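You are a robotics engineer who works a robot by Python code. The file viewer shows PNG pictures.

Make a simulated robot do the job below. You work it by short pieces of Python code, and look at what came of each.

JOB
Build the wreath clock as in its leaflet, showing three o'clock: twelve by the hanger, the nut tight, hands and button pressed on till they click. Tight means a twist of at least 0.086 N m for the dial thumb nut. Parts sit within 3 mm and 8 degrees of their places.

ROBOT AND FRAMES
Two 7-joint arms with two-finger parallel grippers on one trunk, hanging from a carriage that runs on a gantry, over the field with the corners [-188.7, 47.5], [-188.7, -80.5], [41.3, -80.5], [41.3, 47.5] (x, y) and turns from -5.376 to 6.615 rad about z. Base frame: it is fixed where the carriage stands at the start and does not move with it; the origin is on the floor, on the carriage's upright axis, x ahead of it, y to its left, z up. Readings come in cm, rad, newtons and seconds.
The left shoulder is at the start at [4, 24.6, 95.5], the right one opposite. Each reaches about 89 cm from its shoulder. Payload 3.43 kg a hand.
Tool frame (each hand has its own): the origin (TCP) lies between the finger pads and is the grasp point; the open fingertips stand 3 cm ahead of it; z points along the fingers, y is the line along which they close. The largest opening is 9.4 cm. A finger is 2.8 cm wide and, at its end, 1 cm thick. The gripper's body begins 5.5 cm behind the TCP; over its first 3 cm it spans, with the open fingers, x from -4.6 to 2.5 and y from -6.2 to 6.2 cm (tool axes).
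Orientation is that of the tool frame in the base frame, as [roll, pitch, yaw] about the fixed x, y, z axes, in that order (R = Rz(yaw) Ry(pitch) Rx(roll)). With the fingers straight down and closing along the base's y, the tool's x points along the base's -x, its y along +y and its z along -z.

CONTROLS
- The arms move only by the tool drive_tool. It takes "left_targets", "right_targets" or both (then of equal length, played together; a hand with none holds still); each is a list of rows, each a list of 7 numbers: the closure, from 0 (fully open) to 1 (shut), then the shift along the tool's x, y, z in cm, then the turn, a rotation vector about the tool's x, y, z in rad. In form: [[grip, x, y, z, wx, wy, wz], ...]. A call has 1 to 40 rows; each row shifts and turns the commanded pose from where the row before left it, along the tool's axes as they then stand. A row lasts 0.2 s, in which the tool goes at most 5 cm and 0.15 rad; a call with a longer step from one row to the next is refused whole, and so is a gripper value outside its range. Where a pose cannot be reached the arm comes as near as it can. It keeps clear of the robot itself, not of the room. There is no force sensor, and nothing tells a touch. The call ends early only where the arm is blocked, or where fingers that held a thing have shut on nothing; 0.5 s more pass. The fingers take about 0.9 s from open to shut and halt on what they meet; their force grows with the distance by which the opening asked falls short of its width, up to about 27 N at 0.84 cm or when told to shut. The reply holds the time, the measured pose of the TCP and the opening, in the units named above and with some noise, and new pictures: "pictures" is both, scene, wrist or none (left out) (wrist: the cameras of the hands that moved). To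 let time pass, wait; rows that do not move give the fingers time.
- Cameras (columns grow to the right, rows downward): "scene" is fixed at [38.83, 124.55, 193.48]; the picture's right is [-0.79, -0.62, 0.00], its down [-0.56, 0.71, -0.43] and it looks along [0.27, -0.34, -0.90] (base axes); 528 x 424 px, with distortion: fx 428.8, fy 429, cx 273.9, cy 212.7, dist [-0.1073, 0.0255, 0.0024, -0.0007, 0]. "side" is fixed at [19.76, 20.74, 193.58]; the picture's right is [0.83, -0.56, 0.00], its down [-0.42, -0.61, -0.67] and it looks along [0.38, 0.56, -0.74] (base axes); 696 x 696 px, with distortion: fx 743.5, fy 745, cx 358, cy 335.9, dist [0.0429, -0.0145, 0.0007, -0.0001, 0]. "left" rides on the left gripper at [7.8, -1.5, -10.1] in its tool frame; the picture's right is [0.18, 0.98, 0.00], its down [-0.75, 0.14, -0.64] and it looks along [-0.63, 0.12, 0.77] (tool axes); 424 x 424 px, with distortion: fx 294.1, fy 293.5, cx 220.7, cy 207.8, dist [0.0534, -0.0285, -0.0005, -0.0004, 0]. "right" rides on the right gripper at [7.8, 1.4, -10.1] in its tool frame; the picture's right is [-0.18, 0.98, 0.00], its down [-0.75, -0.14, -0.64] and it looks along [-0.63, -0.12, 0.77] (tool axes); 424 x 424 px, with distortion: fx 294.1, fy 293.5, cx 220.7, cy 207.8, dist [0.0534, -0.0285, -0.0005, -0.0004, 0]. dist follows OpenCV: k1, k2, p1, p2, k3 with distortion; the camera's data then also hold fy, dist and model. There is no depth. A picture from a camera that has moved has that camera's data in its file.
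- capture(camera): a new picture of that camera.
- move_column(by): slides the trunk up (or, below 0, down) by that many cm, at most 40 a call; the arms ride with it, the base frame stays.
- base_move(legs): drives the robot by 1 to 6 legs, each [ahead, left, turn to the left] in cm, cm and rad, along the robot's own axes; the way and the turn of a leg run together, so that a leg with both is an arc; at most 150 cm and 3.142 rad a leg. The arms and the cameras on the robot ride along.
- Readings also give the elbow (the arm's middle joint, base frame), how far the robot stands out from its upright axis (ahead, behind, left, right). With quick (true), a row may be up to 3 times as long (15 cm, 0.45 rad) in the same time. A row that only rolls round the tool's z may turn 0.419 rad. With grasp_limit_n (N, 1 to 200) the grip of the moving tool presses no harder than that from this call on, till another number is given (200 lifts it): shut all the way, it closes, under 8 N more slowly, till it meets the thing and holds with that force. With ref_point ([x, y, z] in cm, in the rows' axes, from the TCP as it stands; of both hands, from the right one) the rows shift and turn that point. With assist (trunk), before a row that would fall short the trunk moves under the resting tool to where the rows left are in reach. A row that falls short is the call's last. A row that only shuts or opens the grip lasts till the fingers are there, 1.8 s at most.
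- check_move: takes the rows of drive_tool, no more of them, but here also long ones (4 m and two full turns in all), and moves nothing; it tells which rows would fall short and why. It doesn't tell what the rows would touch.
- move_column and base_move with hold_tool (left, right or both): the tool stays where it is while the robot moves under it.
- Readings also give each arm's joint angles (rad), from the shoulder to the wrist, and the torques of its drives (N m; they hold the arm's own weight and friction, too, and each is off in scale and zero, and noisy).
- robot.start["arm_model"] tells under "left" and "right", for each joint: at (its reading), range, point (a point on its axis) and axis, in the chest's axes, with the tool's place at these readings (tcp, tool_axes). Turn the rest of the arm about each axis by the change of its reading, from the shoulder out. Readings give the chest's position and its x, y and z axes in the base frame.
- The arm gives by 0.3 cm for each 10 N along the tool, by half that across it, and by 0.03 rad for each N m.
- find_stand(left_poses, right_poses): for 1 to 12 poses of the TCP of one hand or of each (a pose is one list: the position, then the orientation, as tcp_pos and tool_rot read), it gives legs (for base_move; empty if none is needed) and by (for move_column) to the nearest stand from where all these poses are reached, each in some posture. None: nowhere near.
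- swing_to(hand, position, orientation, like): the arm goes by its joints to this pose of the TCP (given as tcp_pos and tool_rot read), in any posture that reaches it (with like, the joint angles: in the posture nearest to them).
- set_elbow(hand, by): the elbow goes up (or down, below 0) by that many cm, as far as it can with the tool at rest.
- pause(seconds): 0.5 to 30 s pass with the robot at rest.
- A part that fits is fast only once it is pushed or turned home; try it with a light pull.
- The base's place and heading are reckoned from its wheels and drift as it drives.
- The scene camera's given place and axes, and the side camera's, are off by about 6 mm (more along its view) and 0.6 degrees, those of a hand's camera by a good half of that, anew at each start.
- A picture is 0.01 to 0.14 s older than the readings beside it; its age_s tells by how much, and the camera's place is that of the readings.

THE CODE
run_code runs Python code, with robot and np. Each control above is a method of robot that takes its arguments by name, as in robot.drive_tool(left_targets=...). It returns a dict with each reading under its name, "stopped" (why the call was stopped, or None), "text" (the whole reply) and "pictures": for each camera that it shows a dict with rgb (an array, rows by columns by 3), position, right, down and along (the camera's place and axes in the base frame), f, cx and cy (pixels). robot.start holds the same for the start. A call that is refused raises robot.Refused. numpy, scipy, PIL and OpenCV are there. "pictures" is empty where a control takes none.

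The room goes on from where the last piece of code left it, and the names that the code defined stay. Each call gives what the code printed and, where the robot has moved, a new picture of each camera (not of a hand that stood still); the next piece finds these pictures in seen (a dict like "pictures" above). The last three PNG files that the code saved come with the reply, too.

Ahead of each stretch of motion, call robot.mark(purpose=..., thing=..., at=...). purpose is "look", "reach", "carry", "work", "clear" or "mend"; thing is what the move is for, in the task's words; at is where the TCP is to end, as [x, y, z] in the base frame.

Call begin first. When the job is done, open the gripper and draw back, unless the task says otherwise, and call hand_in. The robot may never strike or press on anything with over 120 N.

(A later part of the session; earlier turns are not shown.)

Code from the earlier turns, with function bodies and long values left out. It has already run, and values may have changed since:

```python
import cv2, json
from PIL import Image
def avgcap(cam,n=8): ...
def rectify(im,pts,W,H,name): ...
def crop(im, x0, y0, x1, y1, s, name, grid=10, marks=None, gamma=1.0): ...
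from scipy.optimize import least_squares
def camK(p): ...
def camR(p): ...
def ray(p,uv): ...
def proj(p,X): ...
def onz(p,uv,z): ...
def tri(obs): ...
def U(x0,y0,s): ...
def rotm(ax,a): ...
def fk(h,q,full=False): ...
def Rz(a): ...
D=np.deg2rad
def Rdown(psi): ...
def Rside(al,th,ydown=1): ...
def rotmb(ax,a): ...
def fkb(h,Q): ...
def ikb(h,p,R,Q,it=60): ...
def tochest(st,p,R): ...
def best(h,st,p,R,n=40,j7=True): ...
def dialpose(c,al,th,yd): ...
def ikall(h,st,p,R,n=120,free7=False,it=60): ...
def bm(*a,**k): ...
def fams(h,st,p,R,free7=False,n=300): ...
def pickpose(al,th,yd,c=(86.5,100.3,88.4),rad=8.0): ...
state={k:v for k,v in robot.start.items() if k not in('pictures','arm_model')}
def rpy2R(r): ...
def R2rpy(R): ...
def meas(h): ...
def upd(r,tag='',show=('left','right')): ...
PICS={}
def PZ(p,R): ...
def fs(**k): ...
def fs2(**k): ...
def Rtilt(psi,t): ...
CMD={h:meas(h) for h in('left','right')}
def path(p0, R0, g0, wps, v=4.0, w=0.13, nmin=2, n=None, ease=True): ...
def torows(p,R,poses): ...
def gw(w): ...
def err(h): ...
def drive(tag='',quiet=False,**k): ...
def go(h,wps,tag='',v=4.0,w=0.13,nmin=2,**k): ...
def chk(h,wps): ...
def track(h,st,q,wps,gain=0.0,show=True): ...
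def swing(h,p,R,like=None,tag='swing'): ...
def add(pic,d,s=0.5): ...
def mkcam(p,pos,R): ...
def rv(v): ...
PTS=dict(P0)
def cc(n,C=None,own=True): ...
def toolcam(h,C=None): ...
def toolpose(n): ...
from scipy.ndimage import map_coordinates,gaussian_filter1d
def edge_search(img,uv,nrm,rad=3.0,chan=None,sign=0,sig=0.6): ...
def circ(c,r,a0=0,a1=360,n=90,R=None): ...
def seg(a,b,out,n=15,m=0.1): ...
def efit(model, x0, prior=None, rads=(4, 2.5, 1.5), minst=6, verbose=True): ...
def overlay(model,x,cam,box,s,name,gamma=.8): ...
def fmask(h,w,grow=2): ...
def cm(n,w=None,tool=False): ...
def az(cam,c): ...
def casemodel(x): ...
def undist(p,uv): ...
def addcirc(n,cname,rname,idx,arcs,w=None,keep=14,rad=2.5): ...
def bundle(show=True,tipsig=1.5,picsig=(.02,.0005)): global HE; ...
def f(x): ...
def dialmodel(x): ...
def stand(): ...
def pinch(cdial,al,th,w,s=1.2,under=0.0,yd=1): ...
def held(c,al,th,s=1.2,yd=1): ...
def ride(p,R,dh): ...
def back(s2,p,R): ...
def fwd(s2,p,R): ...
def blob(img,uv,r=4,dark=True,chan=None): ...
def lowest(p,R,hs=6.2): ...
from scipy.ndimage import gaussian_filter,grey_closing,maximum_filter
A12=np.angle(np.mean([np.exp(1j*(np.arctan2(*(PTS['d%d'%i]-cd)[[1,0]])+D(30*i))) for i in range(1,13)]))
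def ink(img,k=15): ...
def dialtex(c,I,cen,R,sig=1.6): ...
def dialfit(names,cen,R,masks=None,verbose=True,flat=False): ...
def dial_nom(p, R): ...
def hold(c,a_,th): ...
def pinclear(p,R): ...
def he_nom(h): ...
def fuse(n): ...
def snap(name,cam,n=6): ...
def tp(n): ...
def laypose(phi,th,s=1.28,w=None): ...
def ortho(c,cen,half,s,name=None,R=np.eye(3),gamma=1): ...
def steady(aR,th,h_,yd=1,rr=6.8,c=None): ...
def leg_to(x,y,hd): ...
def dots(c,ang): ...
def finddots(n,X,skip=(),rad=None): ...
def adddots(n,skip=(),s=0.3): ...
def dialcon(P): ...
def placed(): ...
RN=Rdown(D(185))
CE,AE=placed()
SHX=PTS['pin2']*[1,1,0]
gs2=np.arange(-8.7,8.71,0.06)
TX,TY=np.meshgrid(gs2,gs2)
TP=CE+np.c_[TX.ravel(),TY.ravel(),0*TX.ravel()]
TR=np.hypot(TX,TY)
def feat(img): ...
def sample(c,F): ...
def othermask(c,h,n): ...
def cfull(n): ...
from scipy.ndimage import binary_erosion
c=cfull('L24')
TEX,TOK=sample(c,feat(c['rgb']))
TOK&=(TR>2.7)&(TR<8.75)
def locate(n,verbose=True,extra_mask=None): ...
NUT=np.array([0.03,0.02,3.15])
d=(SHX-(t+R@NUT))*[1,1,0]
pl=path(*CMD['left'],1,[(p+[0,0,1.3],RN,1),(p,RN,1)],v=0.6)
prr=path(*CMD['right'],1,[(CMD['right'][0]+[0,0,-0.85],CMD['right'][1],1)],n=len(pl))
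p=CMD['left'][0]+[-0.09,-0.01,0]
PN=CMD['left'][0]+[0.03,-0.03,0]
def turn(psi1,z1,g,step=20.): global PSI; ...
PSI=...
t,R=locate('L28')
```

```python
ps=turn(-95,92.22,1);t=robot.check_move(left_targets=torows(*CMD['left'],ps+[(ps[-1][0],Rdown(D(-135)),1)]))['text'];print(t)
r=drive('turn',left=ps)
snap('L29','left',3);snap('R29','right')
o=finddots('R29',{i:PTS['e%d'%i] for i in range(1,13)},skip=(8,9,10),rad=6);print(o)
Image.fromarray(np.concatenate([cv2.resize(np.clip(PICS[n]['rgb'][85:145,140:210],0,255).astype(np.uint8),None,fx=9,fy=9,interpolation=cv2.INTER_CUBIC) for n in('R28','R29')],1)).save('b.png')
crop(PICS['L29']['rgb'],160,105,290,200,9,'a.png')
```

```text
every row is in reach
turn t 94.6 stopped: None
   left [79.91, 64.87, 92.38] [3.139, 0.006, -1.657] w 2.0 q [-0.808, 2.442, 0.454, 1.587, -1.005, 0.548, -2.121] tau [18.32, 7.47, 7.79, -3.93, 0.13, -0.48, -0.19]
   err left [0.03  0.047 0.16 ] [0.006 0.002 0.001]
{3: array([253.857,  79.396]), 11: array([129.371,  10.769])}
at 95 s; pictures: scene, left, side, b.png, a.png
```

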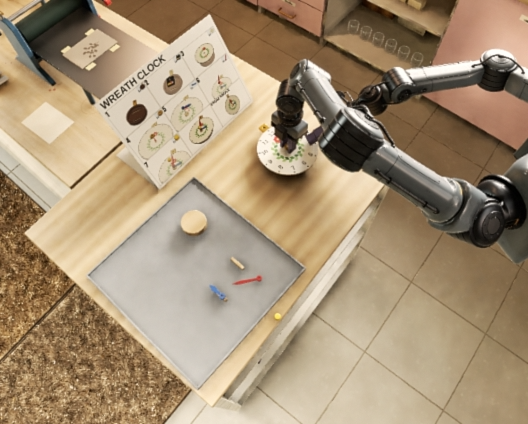

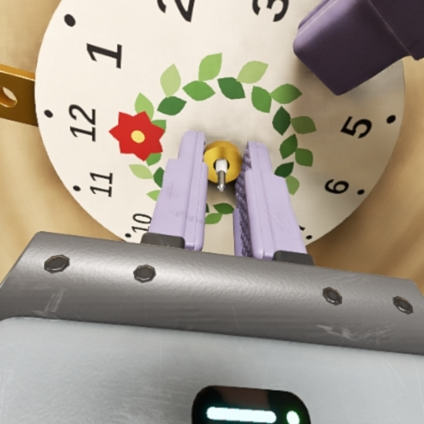

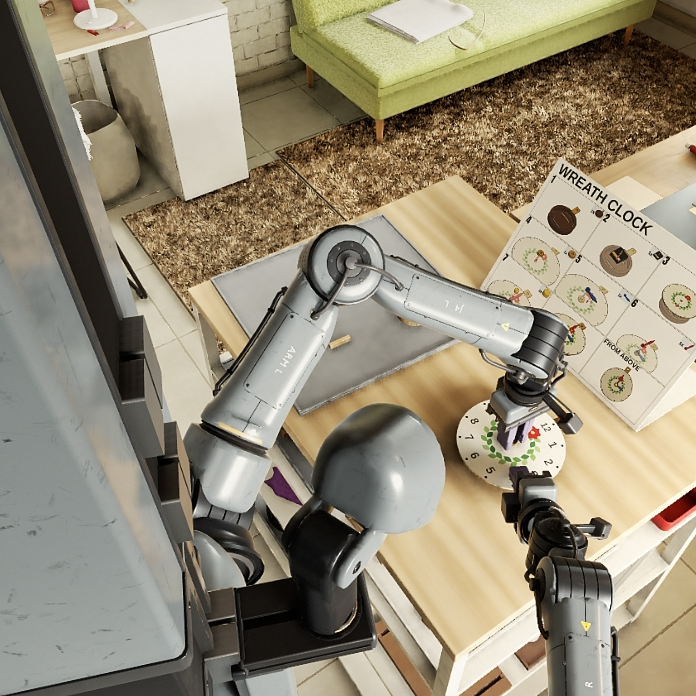

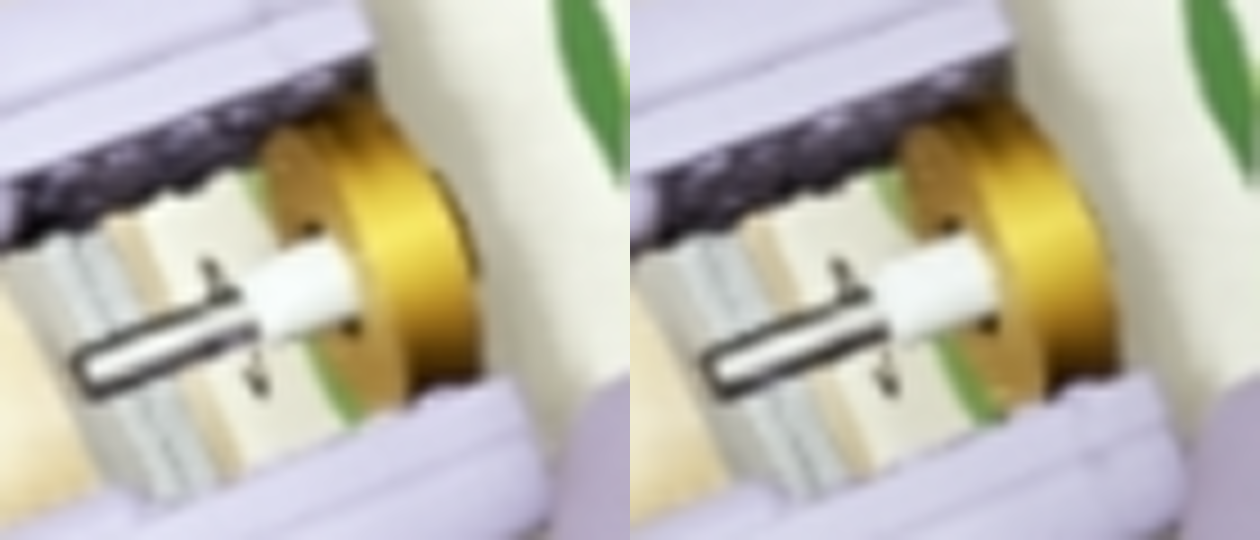

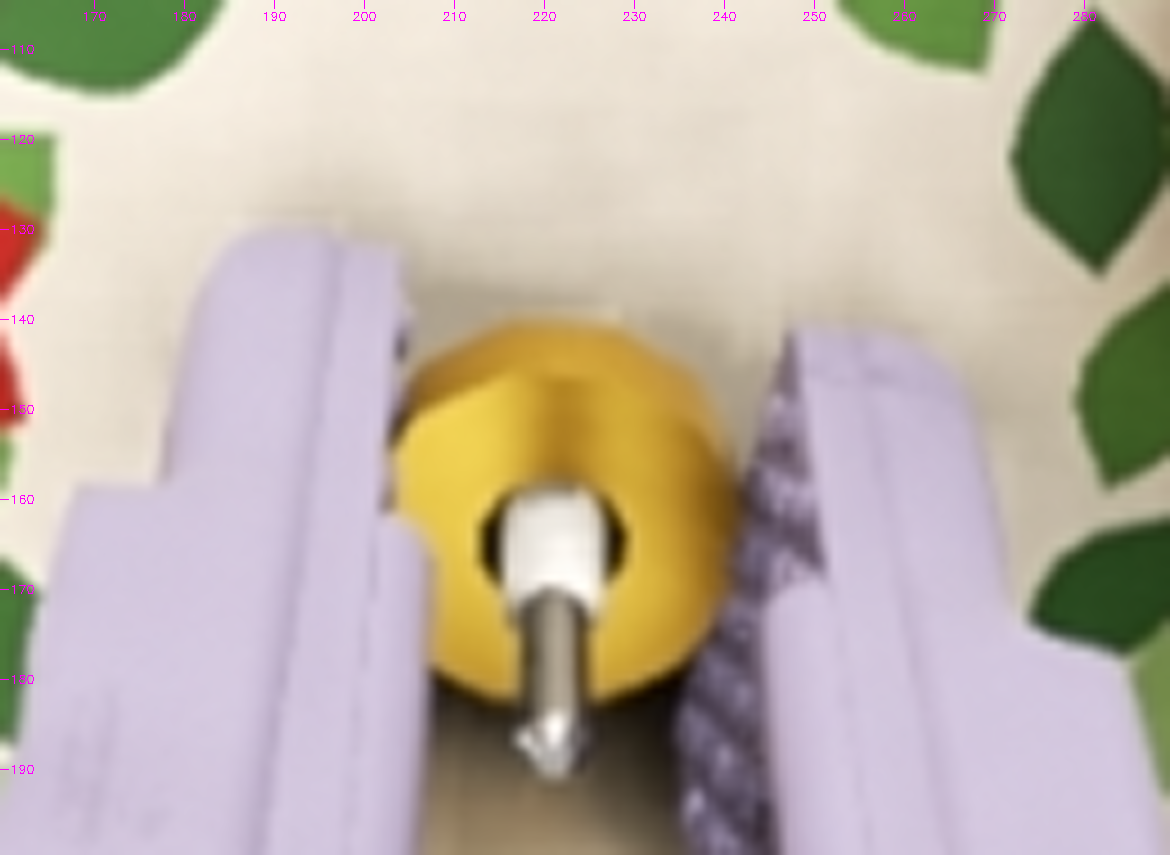

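```python
b=U(120,60,8);im=PICS['R28']['rgb']
FLW=Rz(A12).T@(PTS['flower']-PTS['dial']);print(FLW)
def pnp(n,X,uv,sg=0.25,prior=(.3,.003)):
    c0=cc(n);R0=camR(c0);p0=np.array(c0['position'])
    def cam(x): M=rv(x[3:]);return mkcam(c0,CE+M@(p0-CE)+x[:3],M@R0)
    s=least_squares(lambda x:np.r_[((proj(cam(x),X)-uv)/sg).ravel(),x[:3]/prior[0],x[3:5]/prior[1],x[5]/.02],np.zeros(6),loss='soft_l1')
    c=cam(s.x);tc=toolcam(c['cam']);R=camR(c)@camR(tc).T;t=c['position']-R@tc['position'];PICS[n]['loc']=(t,R,c)
    print(n,'pnp',s.x.round(4),'res',(s.fun[:-6]*sg).round(1),'tool',t,'z',R[:,2],'psi',np.degrees(np.arctan2(R[1,0],R[0,0])).round(2));return t,R,c
DT=dots(CE,AE)
_,_,CR=pnp('R28',[DT[3],DT[11],DT[10],PTS['pin2'],PTS['pipe']],[o[3],o[11],b(186,88),b(233,535),b(386,470)])
def nutfit(n):
    c=dict(CR);c['rgb']=PICS[n]['rgb'];A=az(c,CE)
    m=lambda x:[(c,circ(SHX+[0,0,x[0]],1.085,A-35,A+35,15),{'chan':[0,0,1]})]
    x=efit(m,[89.25],rads=(4,2),verbose=False);return x[0]
print([nutfit(n)-CE[2] for n in('R28','R29')])
zb=nutfit('R29');M=[(*u,col) for z_,col in((zb,(0,255,0)),(zb+.6,(255,0,0)),(CE[2],(0,0,255))) for u in proj(CR,circ(SHX+[0,0,z_],1.085,0,360,40)[0])]
crop(PICS['R29']['rgb'],140,85,210,145,16,'a.png',marks=M)
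for n in('L27','L28','L29'):
    d=finddots(n,DT,skip=(4,));pnp(n,[DT[i] for i in d],list(d.values()))
```

```text
[ 4.296 -0.007 -0.01 ]
R28 pnp [ 0.042 -0.123 -0.006 -0.001  0.002  0.004] res [ 0.  -0.  -0.   0.1  0.3 -0.4  0.  -0.1 -0.7  0.8] tool [75.18  57.306 91.316] z [ 0.457  0.737 -0.499] psi -31.8
[np.float64(0.27490637295055365), np.float64(0.2598933856892529)]
L27 pnp [-0.004 -0.042 -0.009 -0.002  0.001  0.004] res [ 0.2  0.   0.1  0.1 -0.2 -0.1  0.1  0.1 -0.1 -0.1 -0.1 -0. ] tool [79.915 64.764 92.507] z [-0.003  0.003 -1.   ] psi -174.58
L28 pnp [-0.025  0.003  0.061 -0.001  0.001  0.009] res [ 0.1  0.1 -0.1 -0.   0.1 -0.  -0.   0.  -0.  -0.1  0.   0.1] tool [79.859 64.759 92.462] z [-0.002  0.001 -1.   ] psi 85.13
L29 pnp [-0.018 -0.085  0.028 -0.001  0.002  0.01 ] res [-0.1 -0.  -0.   0.1  0.  -0.   0.2 -0.   0.  -0. ] tool [79.898 64.797 92.386] z [-0.003  0.004 -1.   ] psi -94.37
at 95 s; pictures: a.png
```

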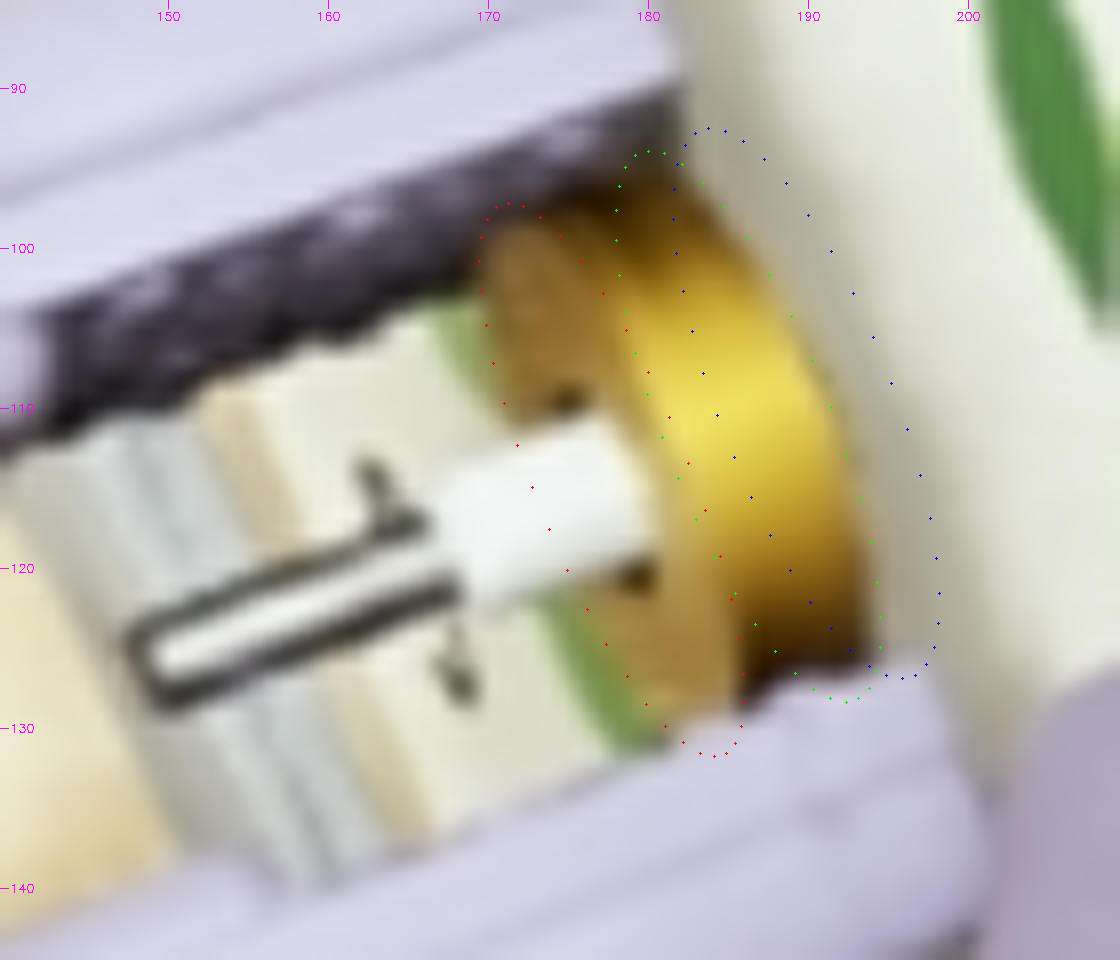

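```python
def hold_row(g,z=None):
    p,R=CMD['left'];p=p.copy()
    if z is not None:p[2]=z
    return (p,R,g)
def seq(*fs):
    old=CMD['left'];out=[]
    for f in fs:
        o=f();o=o if isinstance(o,list) else [o];out+=o;CMD['left']=(out[-1][0],out[-1][1])
    CMD['left']=old;return out
go_=gw(3.0)
ps=seq(lambda:turn(-137,92.30,1,22),lambda:hold_row(go_),lambda:turn(193,92.34,go_,23),lambda:hold_row(1))
r=drive('regrip',left=ps)
snap('L30','left',3);d=finddots('L30',DT,skip=(4,));pnp('L30',[DT[i] for i in d],list(d.values()))
if 1.9<state['left_width']<2.25:
    r=drive('turn',left=turn(85,92.22,1,22));snap('R31','right');print(nutfit('R31')-CE[2])
    r=drive('turn',left=turn(-95,92.17,1,22));snap('R32','right');print(nutfit('R32')-CE[2])
    snap('L32','left',3);d=finddots('L32',DT,skip=(4,));pnp('L32',[DT[i] for i in d],list(d.values()))
def pair(ns,box,s,name): Image.fromarray(np.concatenate([cv2.resize(np.clip(PICS[n]['rgb'][box[1]:box[3],box[0]:box[2]],0,255).astype(np.uint8),None,fx=s,fy=s,interpolation=cv2.INTER_CUBIC) for n in ns],1)).save(name)
pair(['R29','R31','R32'],(140,85,210,145),7,'b.png');pair(['L29','L30','L32'],(190,130,255,195),7,'a.png')
```

```text
regrip t 100.1 stopped: None
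   left [79.91, 64.86, 92.36] [3.138, 0.0, -2.912] w 2.14 q [-0.925, 2.33, 0.7, 1.545, -1.216, 0.436, 2.808] tau [18.87, 7.35, 9.75, -3.16, -0.24, -0.21, -0.15]
   err left [0.03  0.037 0.02 ] [0.003 0.001 0.003]
L30 pnp [-0.089 -0.067 -0.008 -0.002  0.002  0.004] res [ 0.1 -0.   0.   0.1 -0.1 -0.1  0.   0.2  0.  -0.1 -0.1 -0. ] tool [79.883 64.766 92.356] z [-0.003  0.001 -1.   ] psi -166.53
turn t 101.5 stopped: None
   left [79.95, 64.84, 92.21] [-3.136, 0.002, 1.482] w 1.99 q [-0.798, 2.452, 0.422, 1.592, -0.969, 0.564, 1.033] tau [19.23, 7.09, 8.12, -3.87, -0.26, -0.53, -0.05]
   err left [ 0.07   0.017 -0.01 ] [-0.002  0.006 -0.002]
0.24361005046976913
turn t 103.8 stopped: None
   left [79.94, 64.87, 92.06] [3.138, 0.005, -1.664] w 2.0 q [-0.803, 2.449, 0.438, 1.59, -0.988, 0.553, -2.121] tau [17.95, 7.57, 7.65, -3.77, 0.02, -0.35, -0.17]
   err left [ 0.06   0.047 -0.11 ] [ 0.005  0.003 -0.006]
0.17468925552017822
L32 pnp [-0.028 -0.029  0.136 -0.003  0.002  0.009] res [-0.1 -0.   0.   0.1 -0.  -0.   0.1 -0.1 -0.   0. ] tool [79.907 64.81  92.197] z [-0.005  0.003 -1.   ] psi -94.9
at 104 s; pictures: scene, side, b.png, a.png
```

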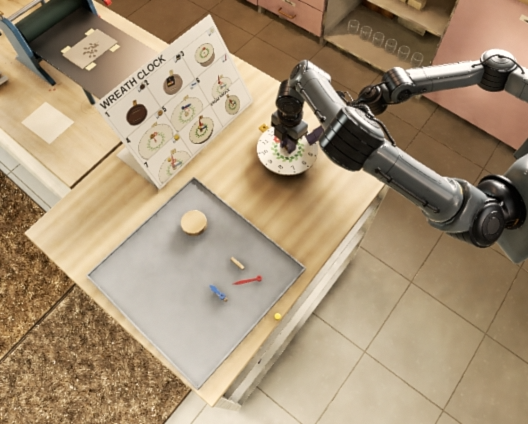

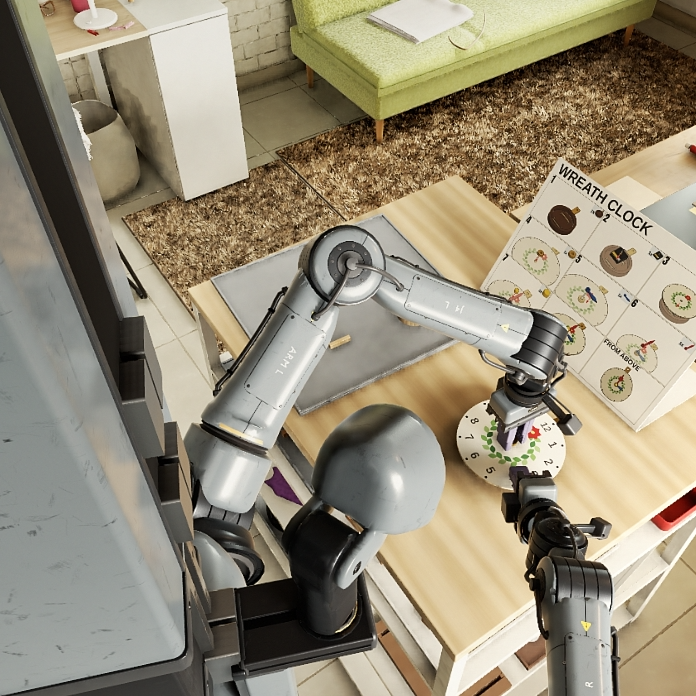

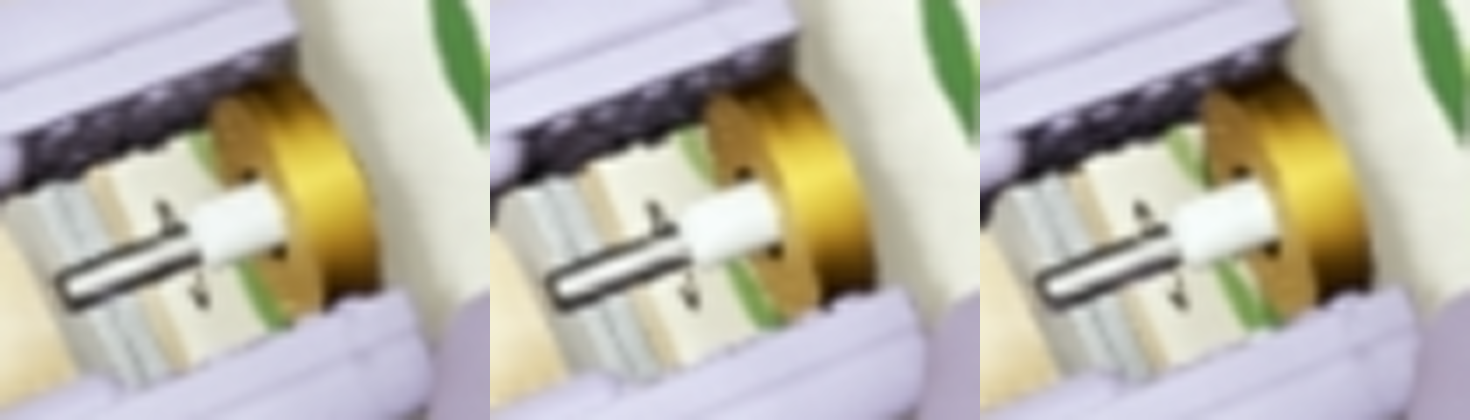

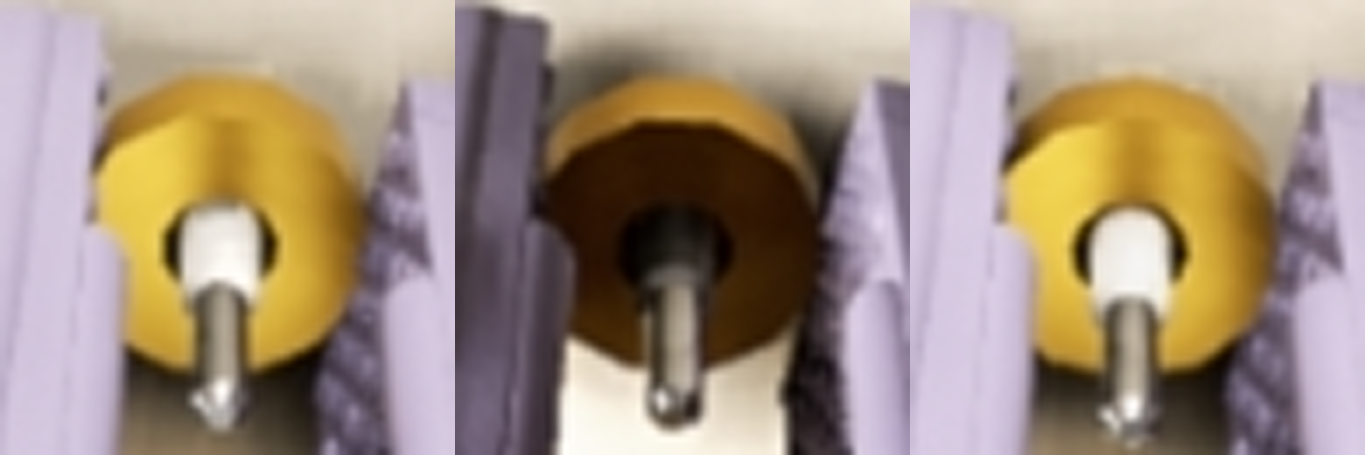

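```python
def rshift(n,ref='R28',box=(150,5,262,72)):
    A_=np.float32(feat(PICS[ref]['rgb'])[box[1]:box[3],box[0]:box[2]]);B_=np.float32(feat(PICS[n]['rgb'])[box[1]:box[3],box[0]:box[2]])
    _,M=cv2.findTransformECC(A_,B_,np.eye(2,3,dtype=np.float32),cv2.MOTION_TRANSLATION,(3,100,1e-6),None,3);return M[:,2]
ps=seq(lambda:turn(-137,92.17,1,22),lambda:hold_row(go_),lambda:turn(178,92.32,go_,23),lambda:hold_row(1),lambda:turn(85,92.29,1,23.5))
r=drive('regrip+turn',left=ps);snap('R33','right');print(nutfit('R33')-CE[2],rshift('R33'))
r=drive('turn',left=turn(-95,92.24,1,23));snap('R34','right');print(nutfit('R34')-CE[2],rshift('R34'))
snap('L34','left',3);d=finddots('L34',DT,skip=(4,));pnp('L34',[DT[i] for i in d],list(d.values()))
print([rshift(n) for n in('R29','R31','R32')])
pair(['R32','R33','R34'],(140,85,210,145),7,'b.png');pair(['L32','L34'],(190,130,255,195),7,'a.png')
```

```text
regrip+turn t 110.3 stopped: None
   left [79.95, 64.82, 92.07] [-3.135, 0.001, 1.486] w 2.0 q [-0.808, 2.445, 0.443, 1.583, -0.99, 0.557, 1.026] tau [19.27, 7.92, 8.37, -4.01, -0.27, -0.56, -0.06]
   err left [ 0.07  -0.003 -0.22 ] [-0.     0.007  0.002]
0.12148861918190335 [-0.034  0.179]
turn t 112.4 stopped: None
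   left [79.94, 64.87, 92.02] [-3.14, 0.004, -1.661] w 2.0 q [-0.805, 2.445, 0.436, 1.593, -0.983, 0.548, -2.112] tau [19.84, 7.68, 8.43, -3.86, 0.0, -0.25, -0.1]
   err left [ 0.06   0.047 -0.22 ] [ 0.004 -0.002 -0.003]
0.06274539393331224 [-0.085  0.225]
L34 pnp [-0.043 -0.037  0.136 -0.003  0.002  0.008] res [-0.1 -0.   0.   0.1 -0.   0.   0.1 -0.1 -0.   0.1] tool [79.897 64.807 92.154] z [-0.002  0.001 -1.   ] psi -94.72
[array([0.029, 0.016], dtype=float32), array([0.072, 0.043], dtype=float32), array([-0.079,  0.141], dtype=float32)]
at 112 s; pictures: scene, side, b.png, a.png
```

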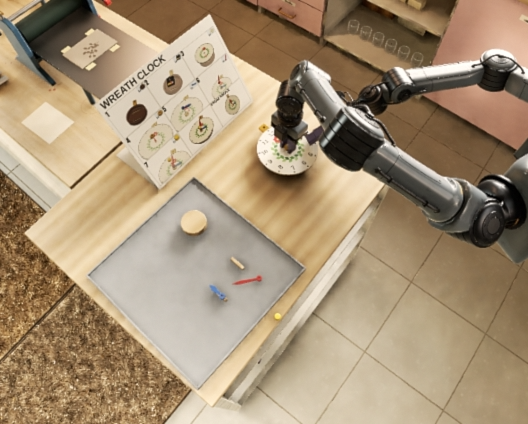

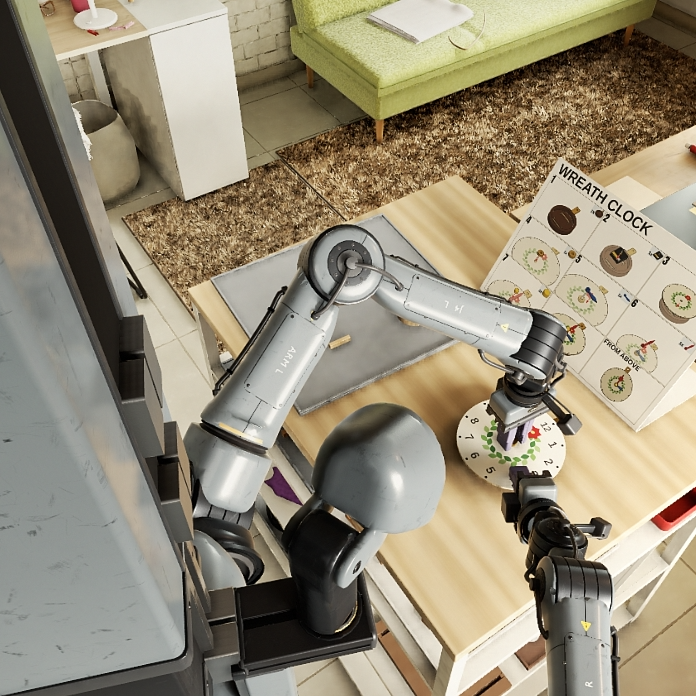

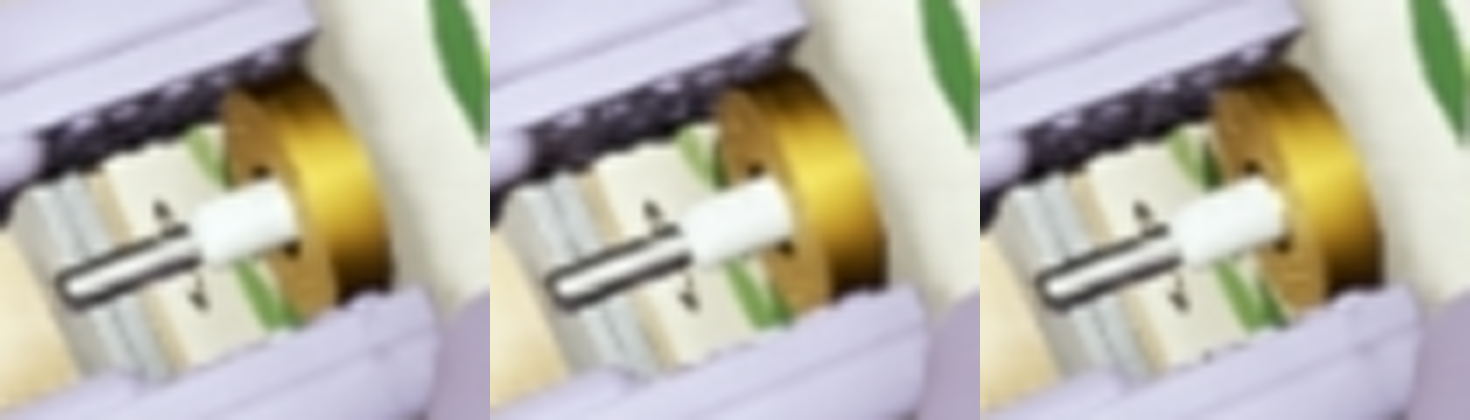

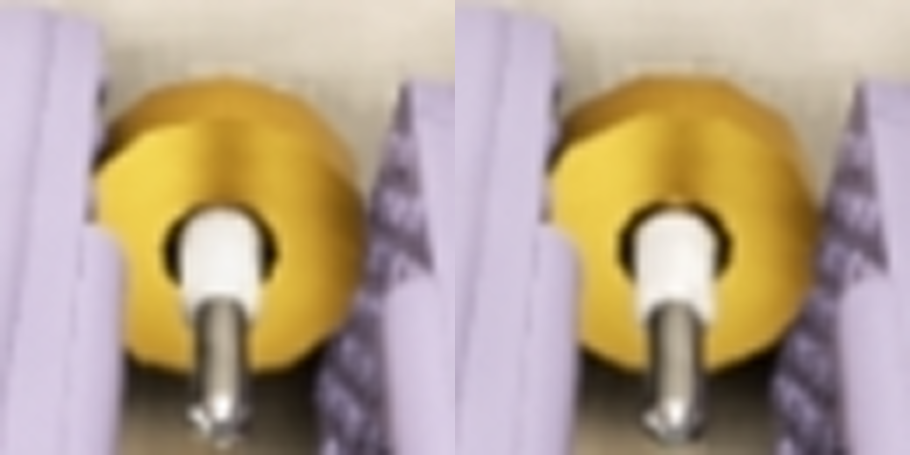

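```python
r=drive('turn',left=turn(-137,92.24,1,22))
T7=[(PSI,state['left_joint torques'][6],state['left_width'])]
if state['left_width']<2.04 and state['left_joint torques'][6]>-0.27:
    ps=seq(lambda:hold_row(go_),lambda:turn(133,92.33,go_,23),lambda:hold_row(1),lambda:turn(85,92.32,1,17))
    r=drive('regrip+turn',left=ps);snap('R35','right');print(nutfit('R35')-CE[2],rshift('R35'))
    snap('L35','left',3);d=finddots('L35',DT,skip=(4,));pnp('L35',[DT[i] for i in d],list(d.values()))
    pair(['R34','R35'],(140,85,210,145),8,'b.png');pair(['L34','L35'],(190,130,255,195),7,'a.png')
```

```text
turn t 113.2 stopped: None
   left [79.92, 64.83, 92.09] [3.139, -0.001, -2.389] w 2.0 q [-0.778, 2.482, 0.37, 1.602, -0.911, 0.579, -2.806] tau [19.73, 7.08, 7.63, -4.26, -0.16, -0.09, -0.15]
   err left [ 0.04   0.007 -0.15 ] [0.001 0.003 0.002]
regrip+turn t 118.6 stopped: None
   left [80.04, 64.81, 92.15] [-3.138, 0.0, 1.482] w 2.0 q [-0.841, 2.4, 0.527, 1.574, -1.07, 0.515, 0.984] tau [20.02, 7.53, 8.98, -3.34, -0.18, -0.46, -0.1]
   err left [ 0.16  -0.013 -0.17 ] [ 0.     0.004 -0.002]
0.03421930200738643 [-0.027  0.198]
L35 pnp [-0.171 -0.033  0.031 -0.002  0.     0.016] res [-0.   0.1  0.1 -0.1 -0.   0.  -0.  -0.1  0.   0.1] tool [79.853 64.753 92.249] z [-0.003 -0.002 -1.   ] psi 85.79
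at 119 s; pictures: scene, left, side, b.png, a.png
```

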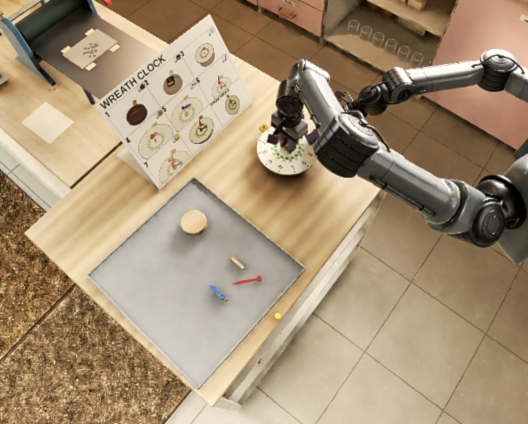

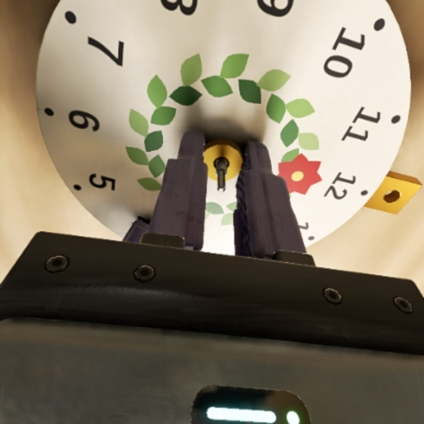

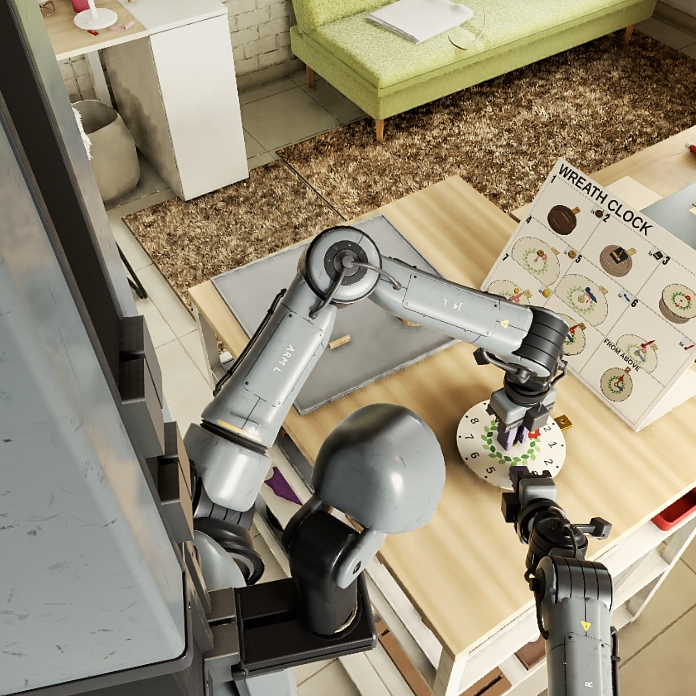

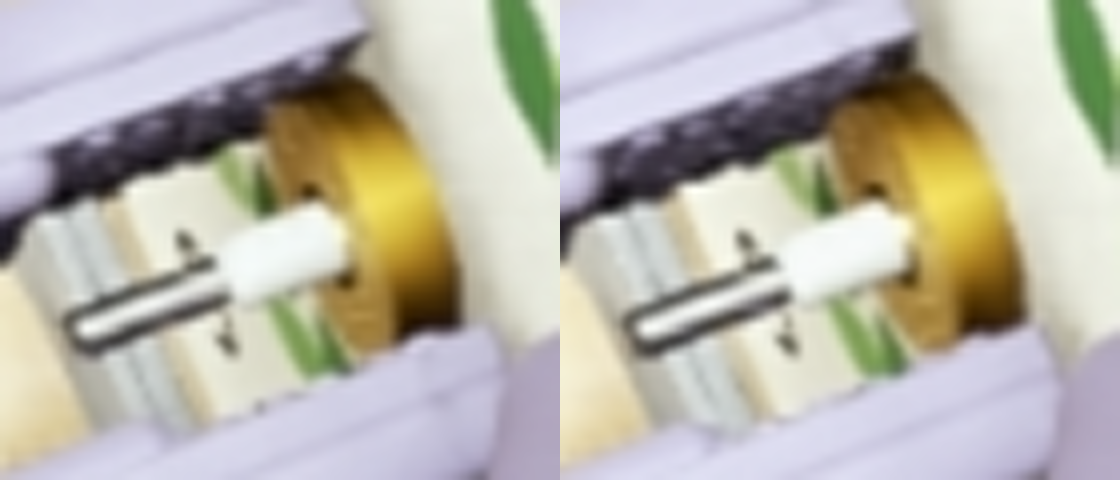

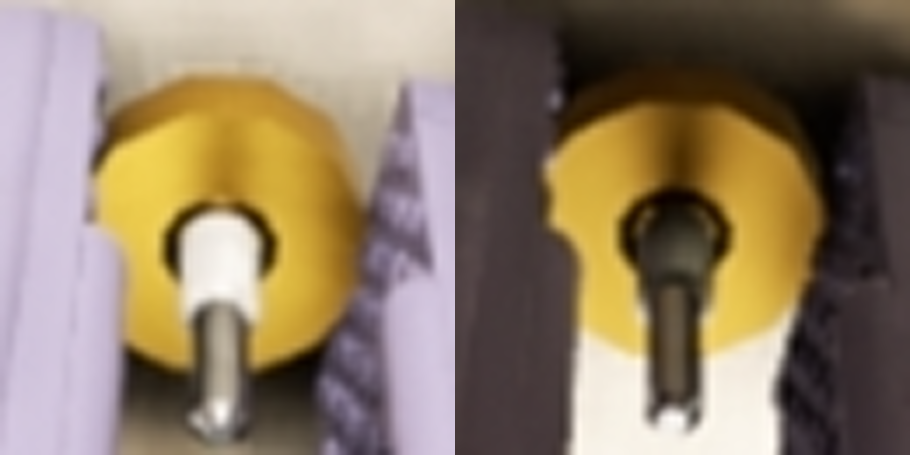

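```python
ns=[]
for k in range(8):
    r=drive('t',quiet=True,left=turn(PSI-20,CMD['left'][0][2]-.008,1,11));n='T%d'%len(T7);snap(n,'left',2);ns.append(n)
    T7.append((PSI,state['left_joint torques'][6],state['left_width']));print(T7[-1])
    if T7[-1][2]>2.04 or T7[-1][1]<-0.26 or r['stopped']: break
snap('R36','right');print(nutfit('R36')-CE[2],rshift('R36'))
pair(ns[-4:],(190,130,255,195),5,'a.png')
```

```text
t t 119.3 stopped: None
   err left [ 0.16  -0.013 -0.172] [-0.     0.006  0.002]
(65, -0.11, 2.0)
t t 120.0 stopped: None
   err left [ 0.15  -0.003 -0.164] [ 0.001  0.007 -0.002]
(45, -0.14, 2.0)
t t 120.7 stopped: None
   err left [ 0.14  -0.003 -0.166] [ 0.003  0.006 -0.003]
(25, -0.11, 2.0)
t t 121.4 stopped: None
   err left [ 0.13   0.017 -0.148] [0.003 0.003 0.003]
(5, -0.17, 2.0)
t t 122.1 stopped: None
   err left [ 0.17  -0.003 -0.13 ] [ 0.005  0.002 -0.   ]
(-15, -0.18, 2.14)
0.2659994430931931 [0.013 0.207]
at 122 s; pictures: scene, left, side, a.png
```

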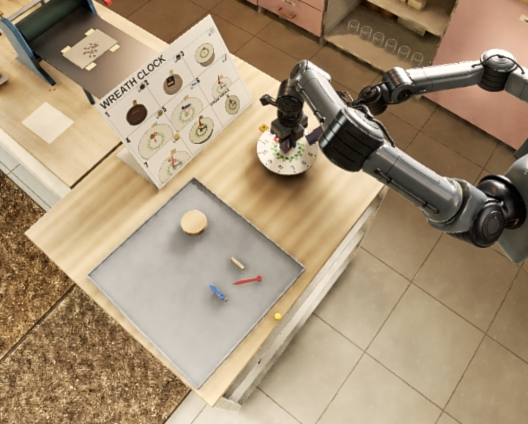

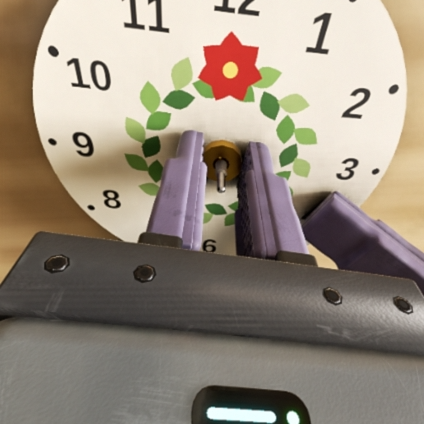

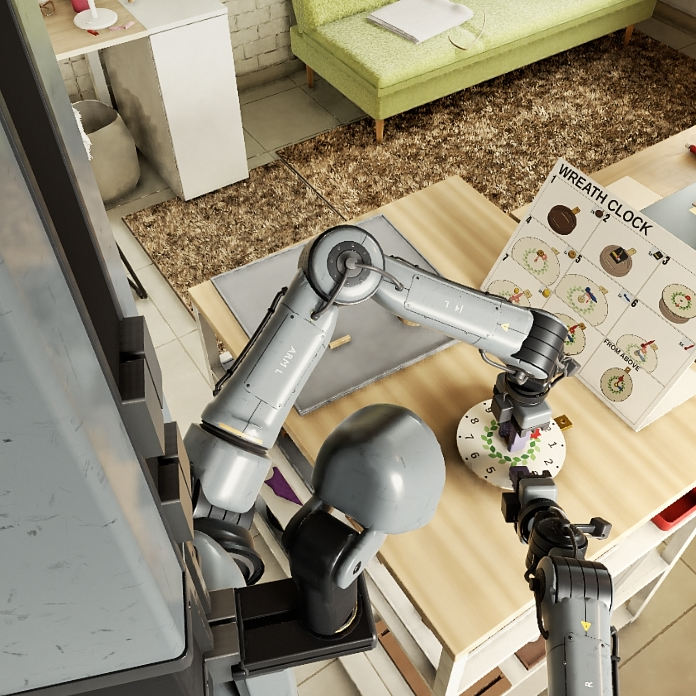

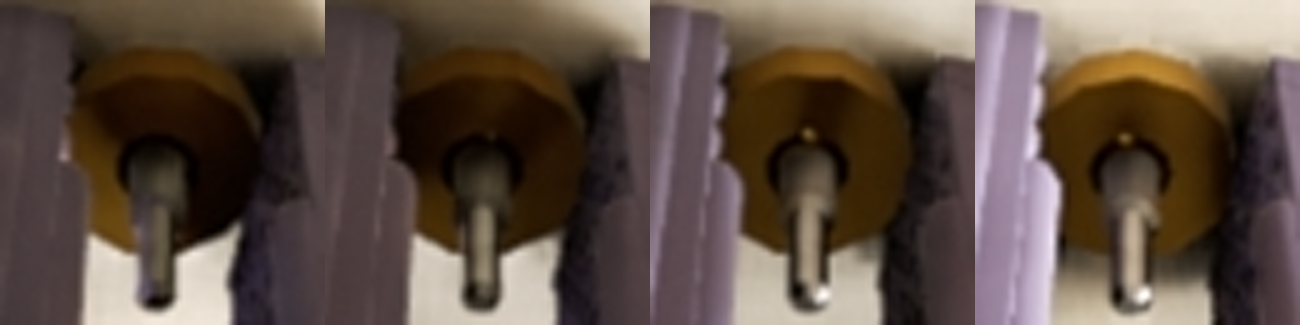

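```python
r=drive('next flat',quiet=True,left=turn(-42,CMD['left'][0][2],1,10));print(state['left_joint torques'][6],state['left_width']);snap('U0','left',2);ns=['U0']
for k in range(9):
    r=drive('t',quiet=True,left=turn(PSI-2.5,CMD['left'][0][2],1,1.3),grasp_limit_n=12);n='U%d'%(k+1);snap(n,'left',2);ns.append(n)
    T7.append((PSI,state['left_joint torques'][6],state['left_width']));print(T7[-1])
    if (k>2 and T7[-1][2]>2.07) or T7[-1][1]<-0.4 or r['stopped']: break
pair(ns[::2],(190,130,255,195),5,'a.png');snap('R37','right');print(rshift('R37'))
```

```text
next flat t 123.0 stopped: None
   err left [ 0.21  -0.033 -0.12 ] [ 0.004  0.    -0.002]
-0.12 2.04
t t 123.9 stopped: None
   err left [ 0.2   -0.023 -0.12 ] [ 0.002 -0.     0.002]
(-44.5, -0.18, 2.01)
t t 124.6 stopped: None
   err left [ 0.19  -0.013 -0.12 ] [-0.001 -0.     0.006]
(-47.0, -0.21, 2.03)
t t 125.2 stopped: None
   err left [ 0.18   0.007 -0.12 ] [-0.    -0.001  0.004]
(-49.5, -0.3, 2.03)
t t 125.8 stopped: None
   err left [ 0.17   0.007 -0.12 ] [-0.002 -0.002  0.002]
(-52.0, -0.27, 2.04)
t t 126.3 stopped: None
   err left [ 0.18  -0.013 -0.12 ] [0.003 0.001 0.007]
(-54.5, -0.25, 2.05)
t t 127.0 stopped: None
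   err left [ 0.17   0.007 -0.12 ] [0.002 0.002 0.007]
(-57.0, -0.2, 2.05)
t t 127.6 stopped: None
   err left [ 0.19  -0.023 -0.12 ] [0.003 0.001 0.007]
(-59.5, -0.25, 2.06)
t t 128.2 stopped: None
   err left [ 0.17  -0.013 -0.12 ] [0.003 0.    0.005]
(-62.0, -0.24, 2.07)
t t 128.8 stopped: None
   err left [ 0.18  -0.023 -0.12 ] [ 0.    -0.001  0.001]
(-64.5, -0.23, 2.1)
[0.072 0.142]
at 129 s; pictures: scene, left, side, a.png
```

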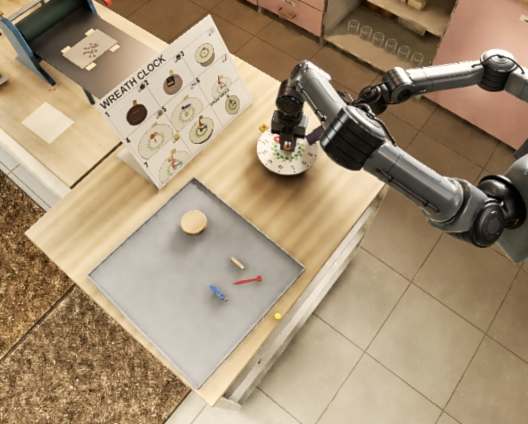

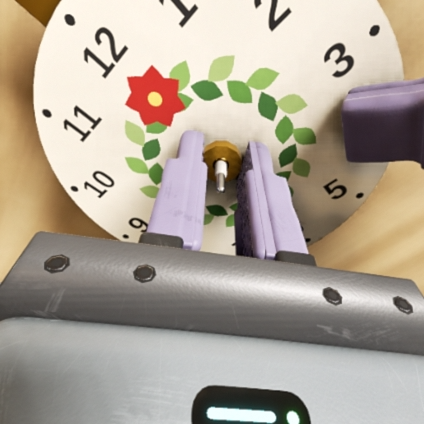

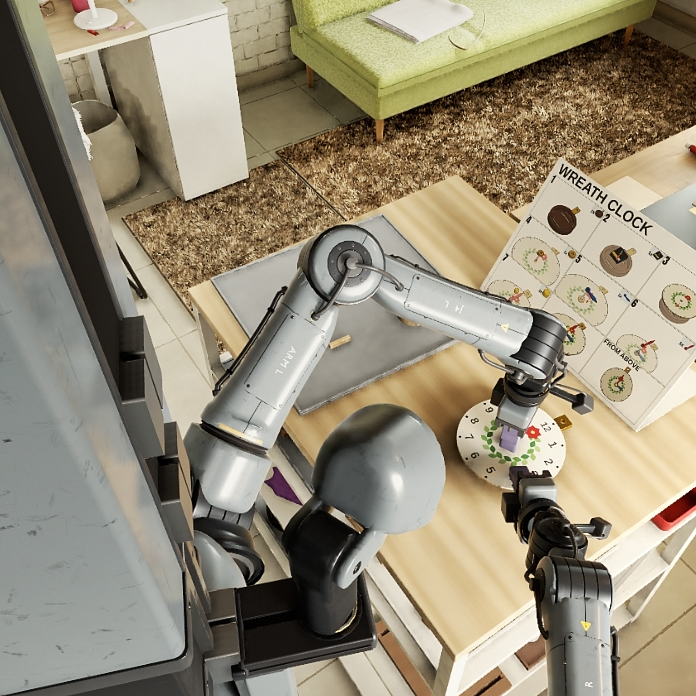

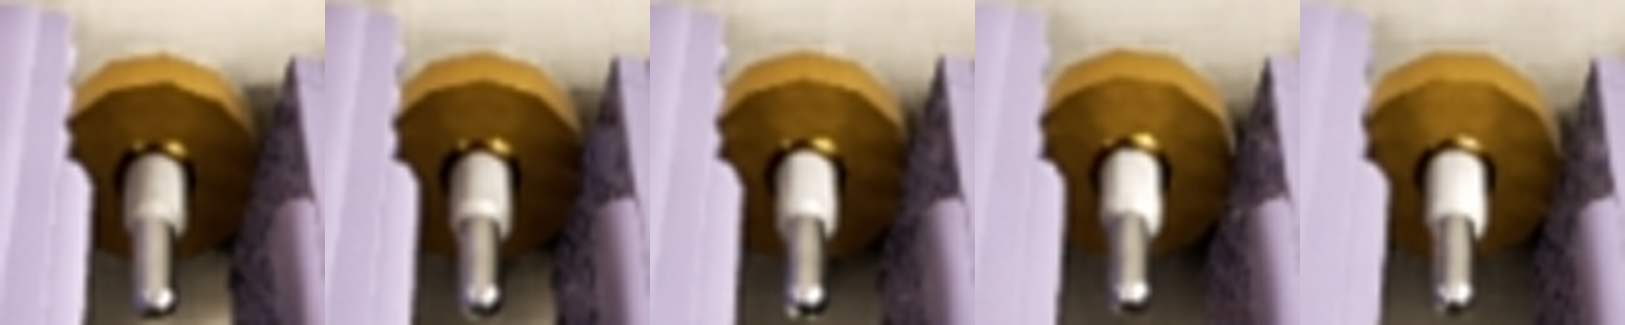

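```python
free=[-0.17,-0.19,-0.05,-0.17,-0.06,-0.10,-0.15,-0.10,-0.11,-0.14,-0.11];print('twist',np.mean(free)-np.mean([t[1] for t in T7[-7:]]))
robot.mark(purpose='clear',thing='dial thumb nut',at=[float(PN[0]),float(PN[1]),96.5])
ps=seq(lambda:hold_row(go_));ps+=path(*CMD['left'],go_,[(CMD['left'][0]+[0,0,4.2],Rdown(D(0)),go_)],v=1.5,w=0.3)
r=drive('release nut',left=ps)
snap('L38','left');snap('R38','right');d=finddots('L38',DT,skip=(4,));t,R,c=pnp('L38',[DT[i] for i in d],list(d.values()))
crop(PICS['L38']['rgb'],180,90,270,165,12,'a.png',marks=proj(c,[PTS['pin2'],PTS['pipe']]).tolist()+proj(c,circ(SHX+[0,0,CE[2]+.6],1.085,0,360,25)[0]).tolist());print(nutfit('R38')-CE[2],rshift('R38'))
crop(PICS['R38']['rgb'],140,85,210,145,14,'b.png',marks=proj(CR,[PTS['pin2'],PTS['pipe']]))
```

```text
twist 0.12584415584415581
Traceback (most recent call last):
  File "code80", line 5, in <module>
    r=drive('release nut',left=ps)
  File "code20", line 32, in drive
    r=robot.drive_tool(**args,**k)
Refused: row 3 steps farther than a row can; nothing moved
at 129 s; pictures: scene, side
```

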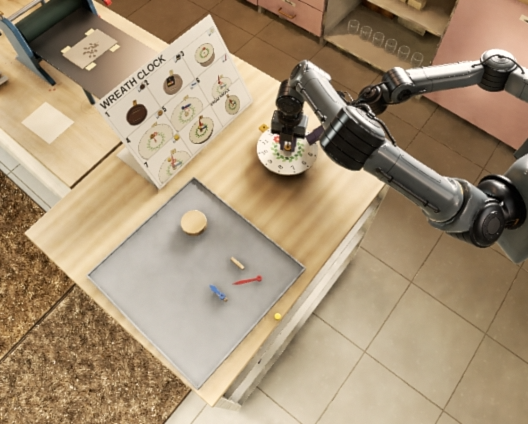

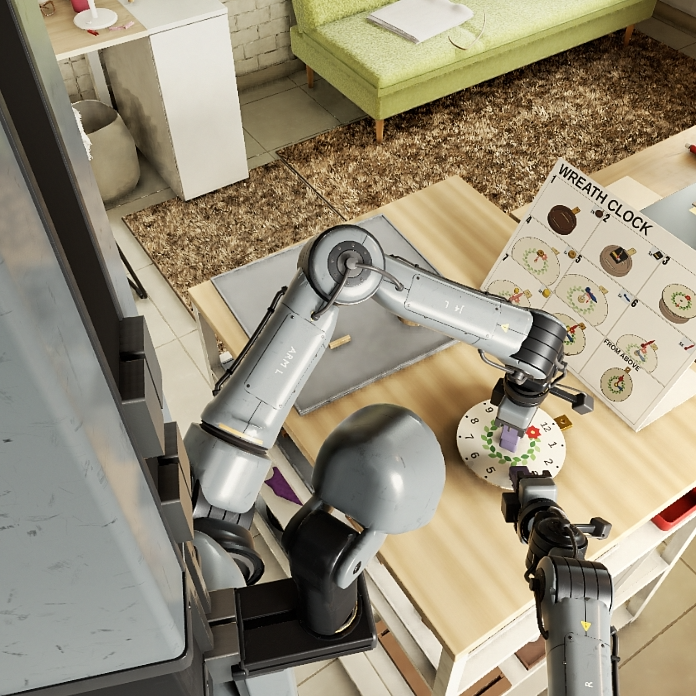

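```python
ps=seq(lambda:hold_row(go_));ps+=path(*CMD['left'],go_,[(CMD['left'][0]+[0,0,4.2],Rdown(D(-50)),go_)],v=1.5,w=0.13)
r=drive('release nut',left=ps)
snap('L38','left');snap('R38','right');d=finddots('L38',DT,skip=(4,));t,R,c=pnp('L38',[DT[i] for i in d],list(d.values()))
crop(PICS['L38']['rgb'],180,90,270,165,12,'a.png',marks=proj(c,[PTS['pin2'],PTS['pipe']]).tolist()+proj(c,circ(SHX+[0,0,CE[2]+.6],1.085,0,360,25)[0]).tolist());print(nutfit('R38')-CE[2],rshift('R38'))
crop(PICS['R38']['rgb'],140,85,210,145,14,'b.png',marks=proj(CR,[PTS['pin2'],PTS['pipe']]))
```

```text
release nut t 130.8 stopped: None
   left [79.95, 64.76, 96.41] [3.14, 0.005, -0.869] w 2.91 q [-0.768, 2.423, 0.532, 1.553, -1.147, 0.581, -1.405] tau [18.71, 8.11, 8.34, -3.41, -0.23, -0.3, -0.17]
   err left [ 0.07  -0.063 -0.07 ] [0.003 0.004 0.004]
L38 pnp [-0.07  -0.014  0.011 -0.002  0.     0.003] res [-0.   0.   0.1  0.1  0.1 -0.1 -0.  -0.1 -0.  -0.1 -0.1  0.1] tool [79.913 64.746 96.495] z [-0.005  0.    -1.   ] psi -49.72
0.02740668907148347 [0.088 0.086]
at 131 s; pictures: scene, left, side, a.png, b.png
```

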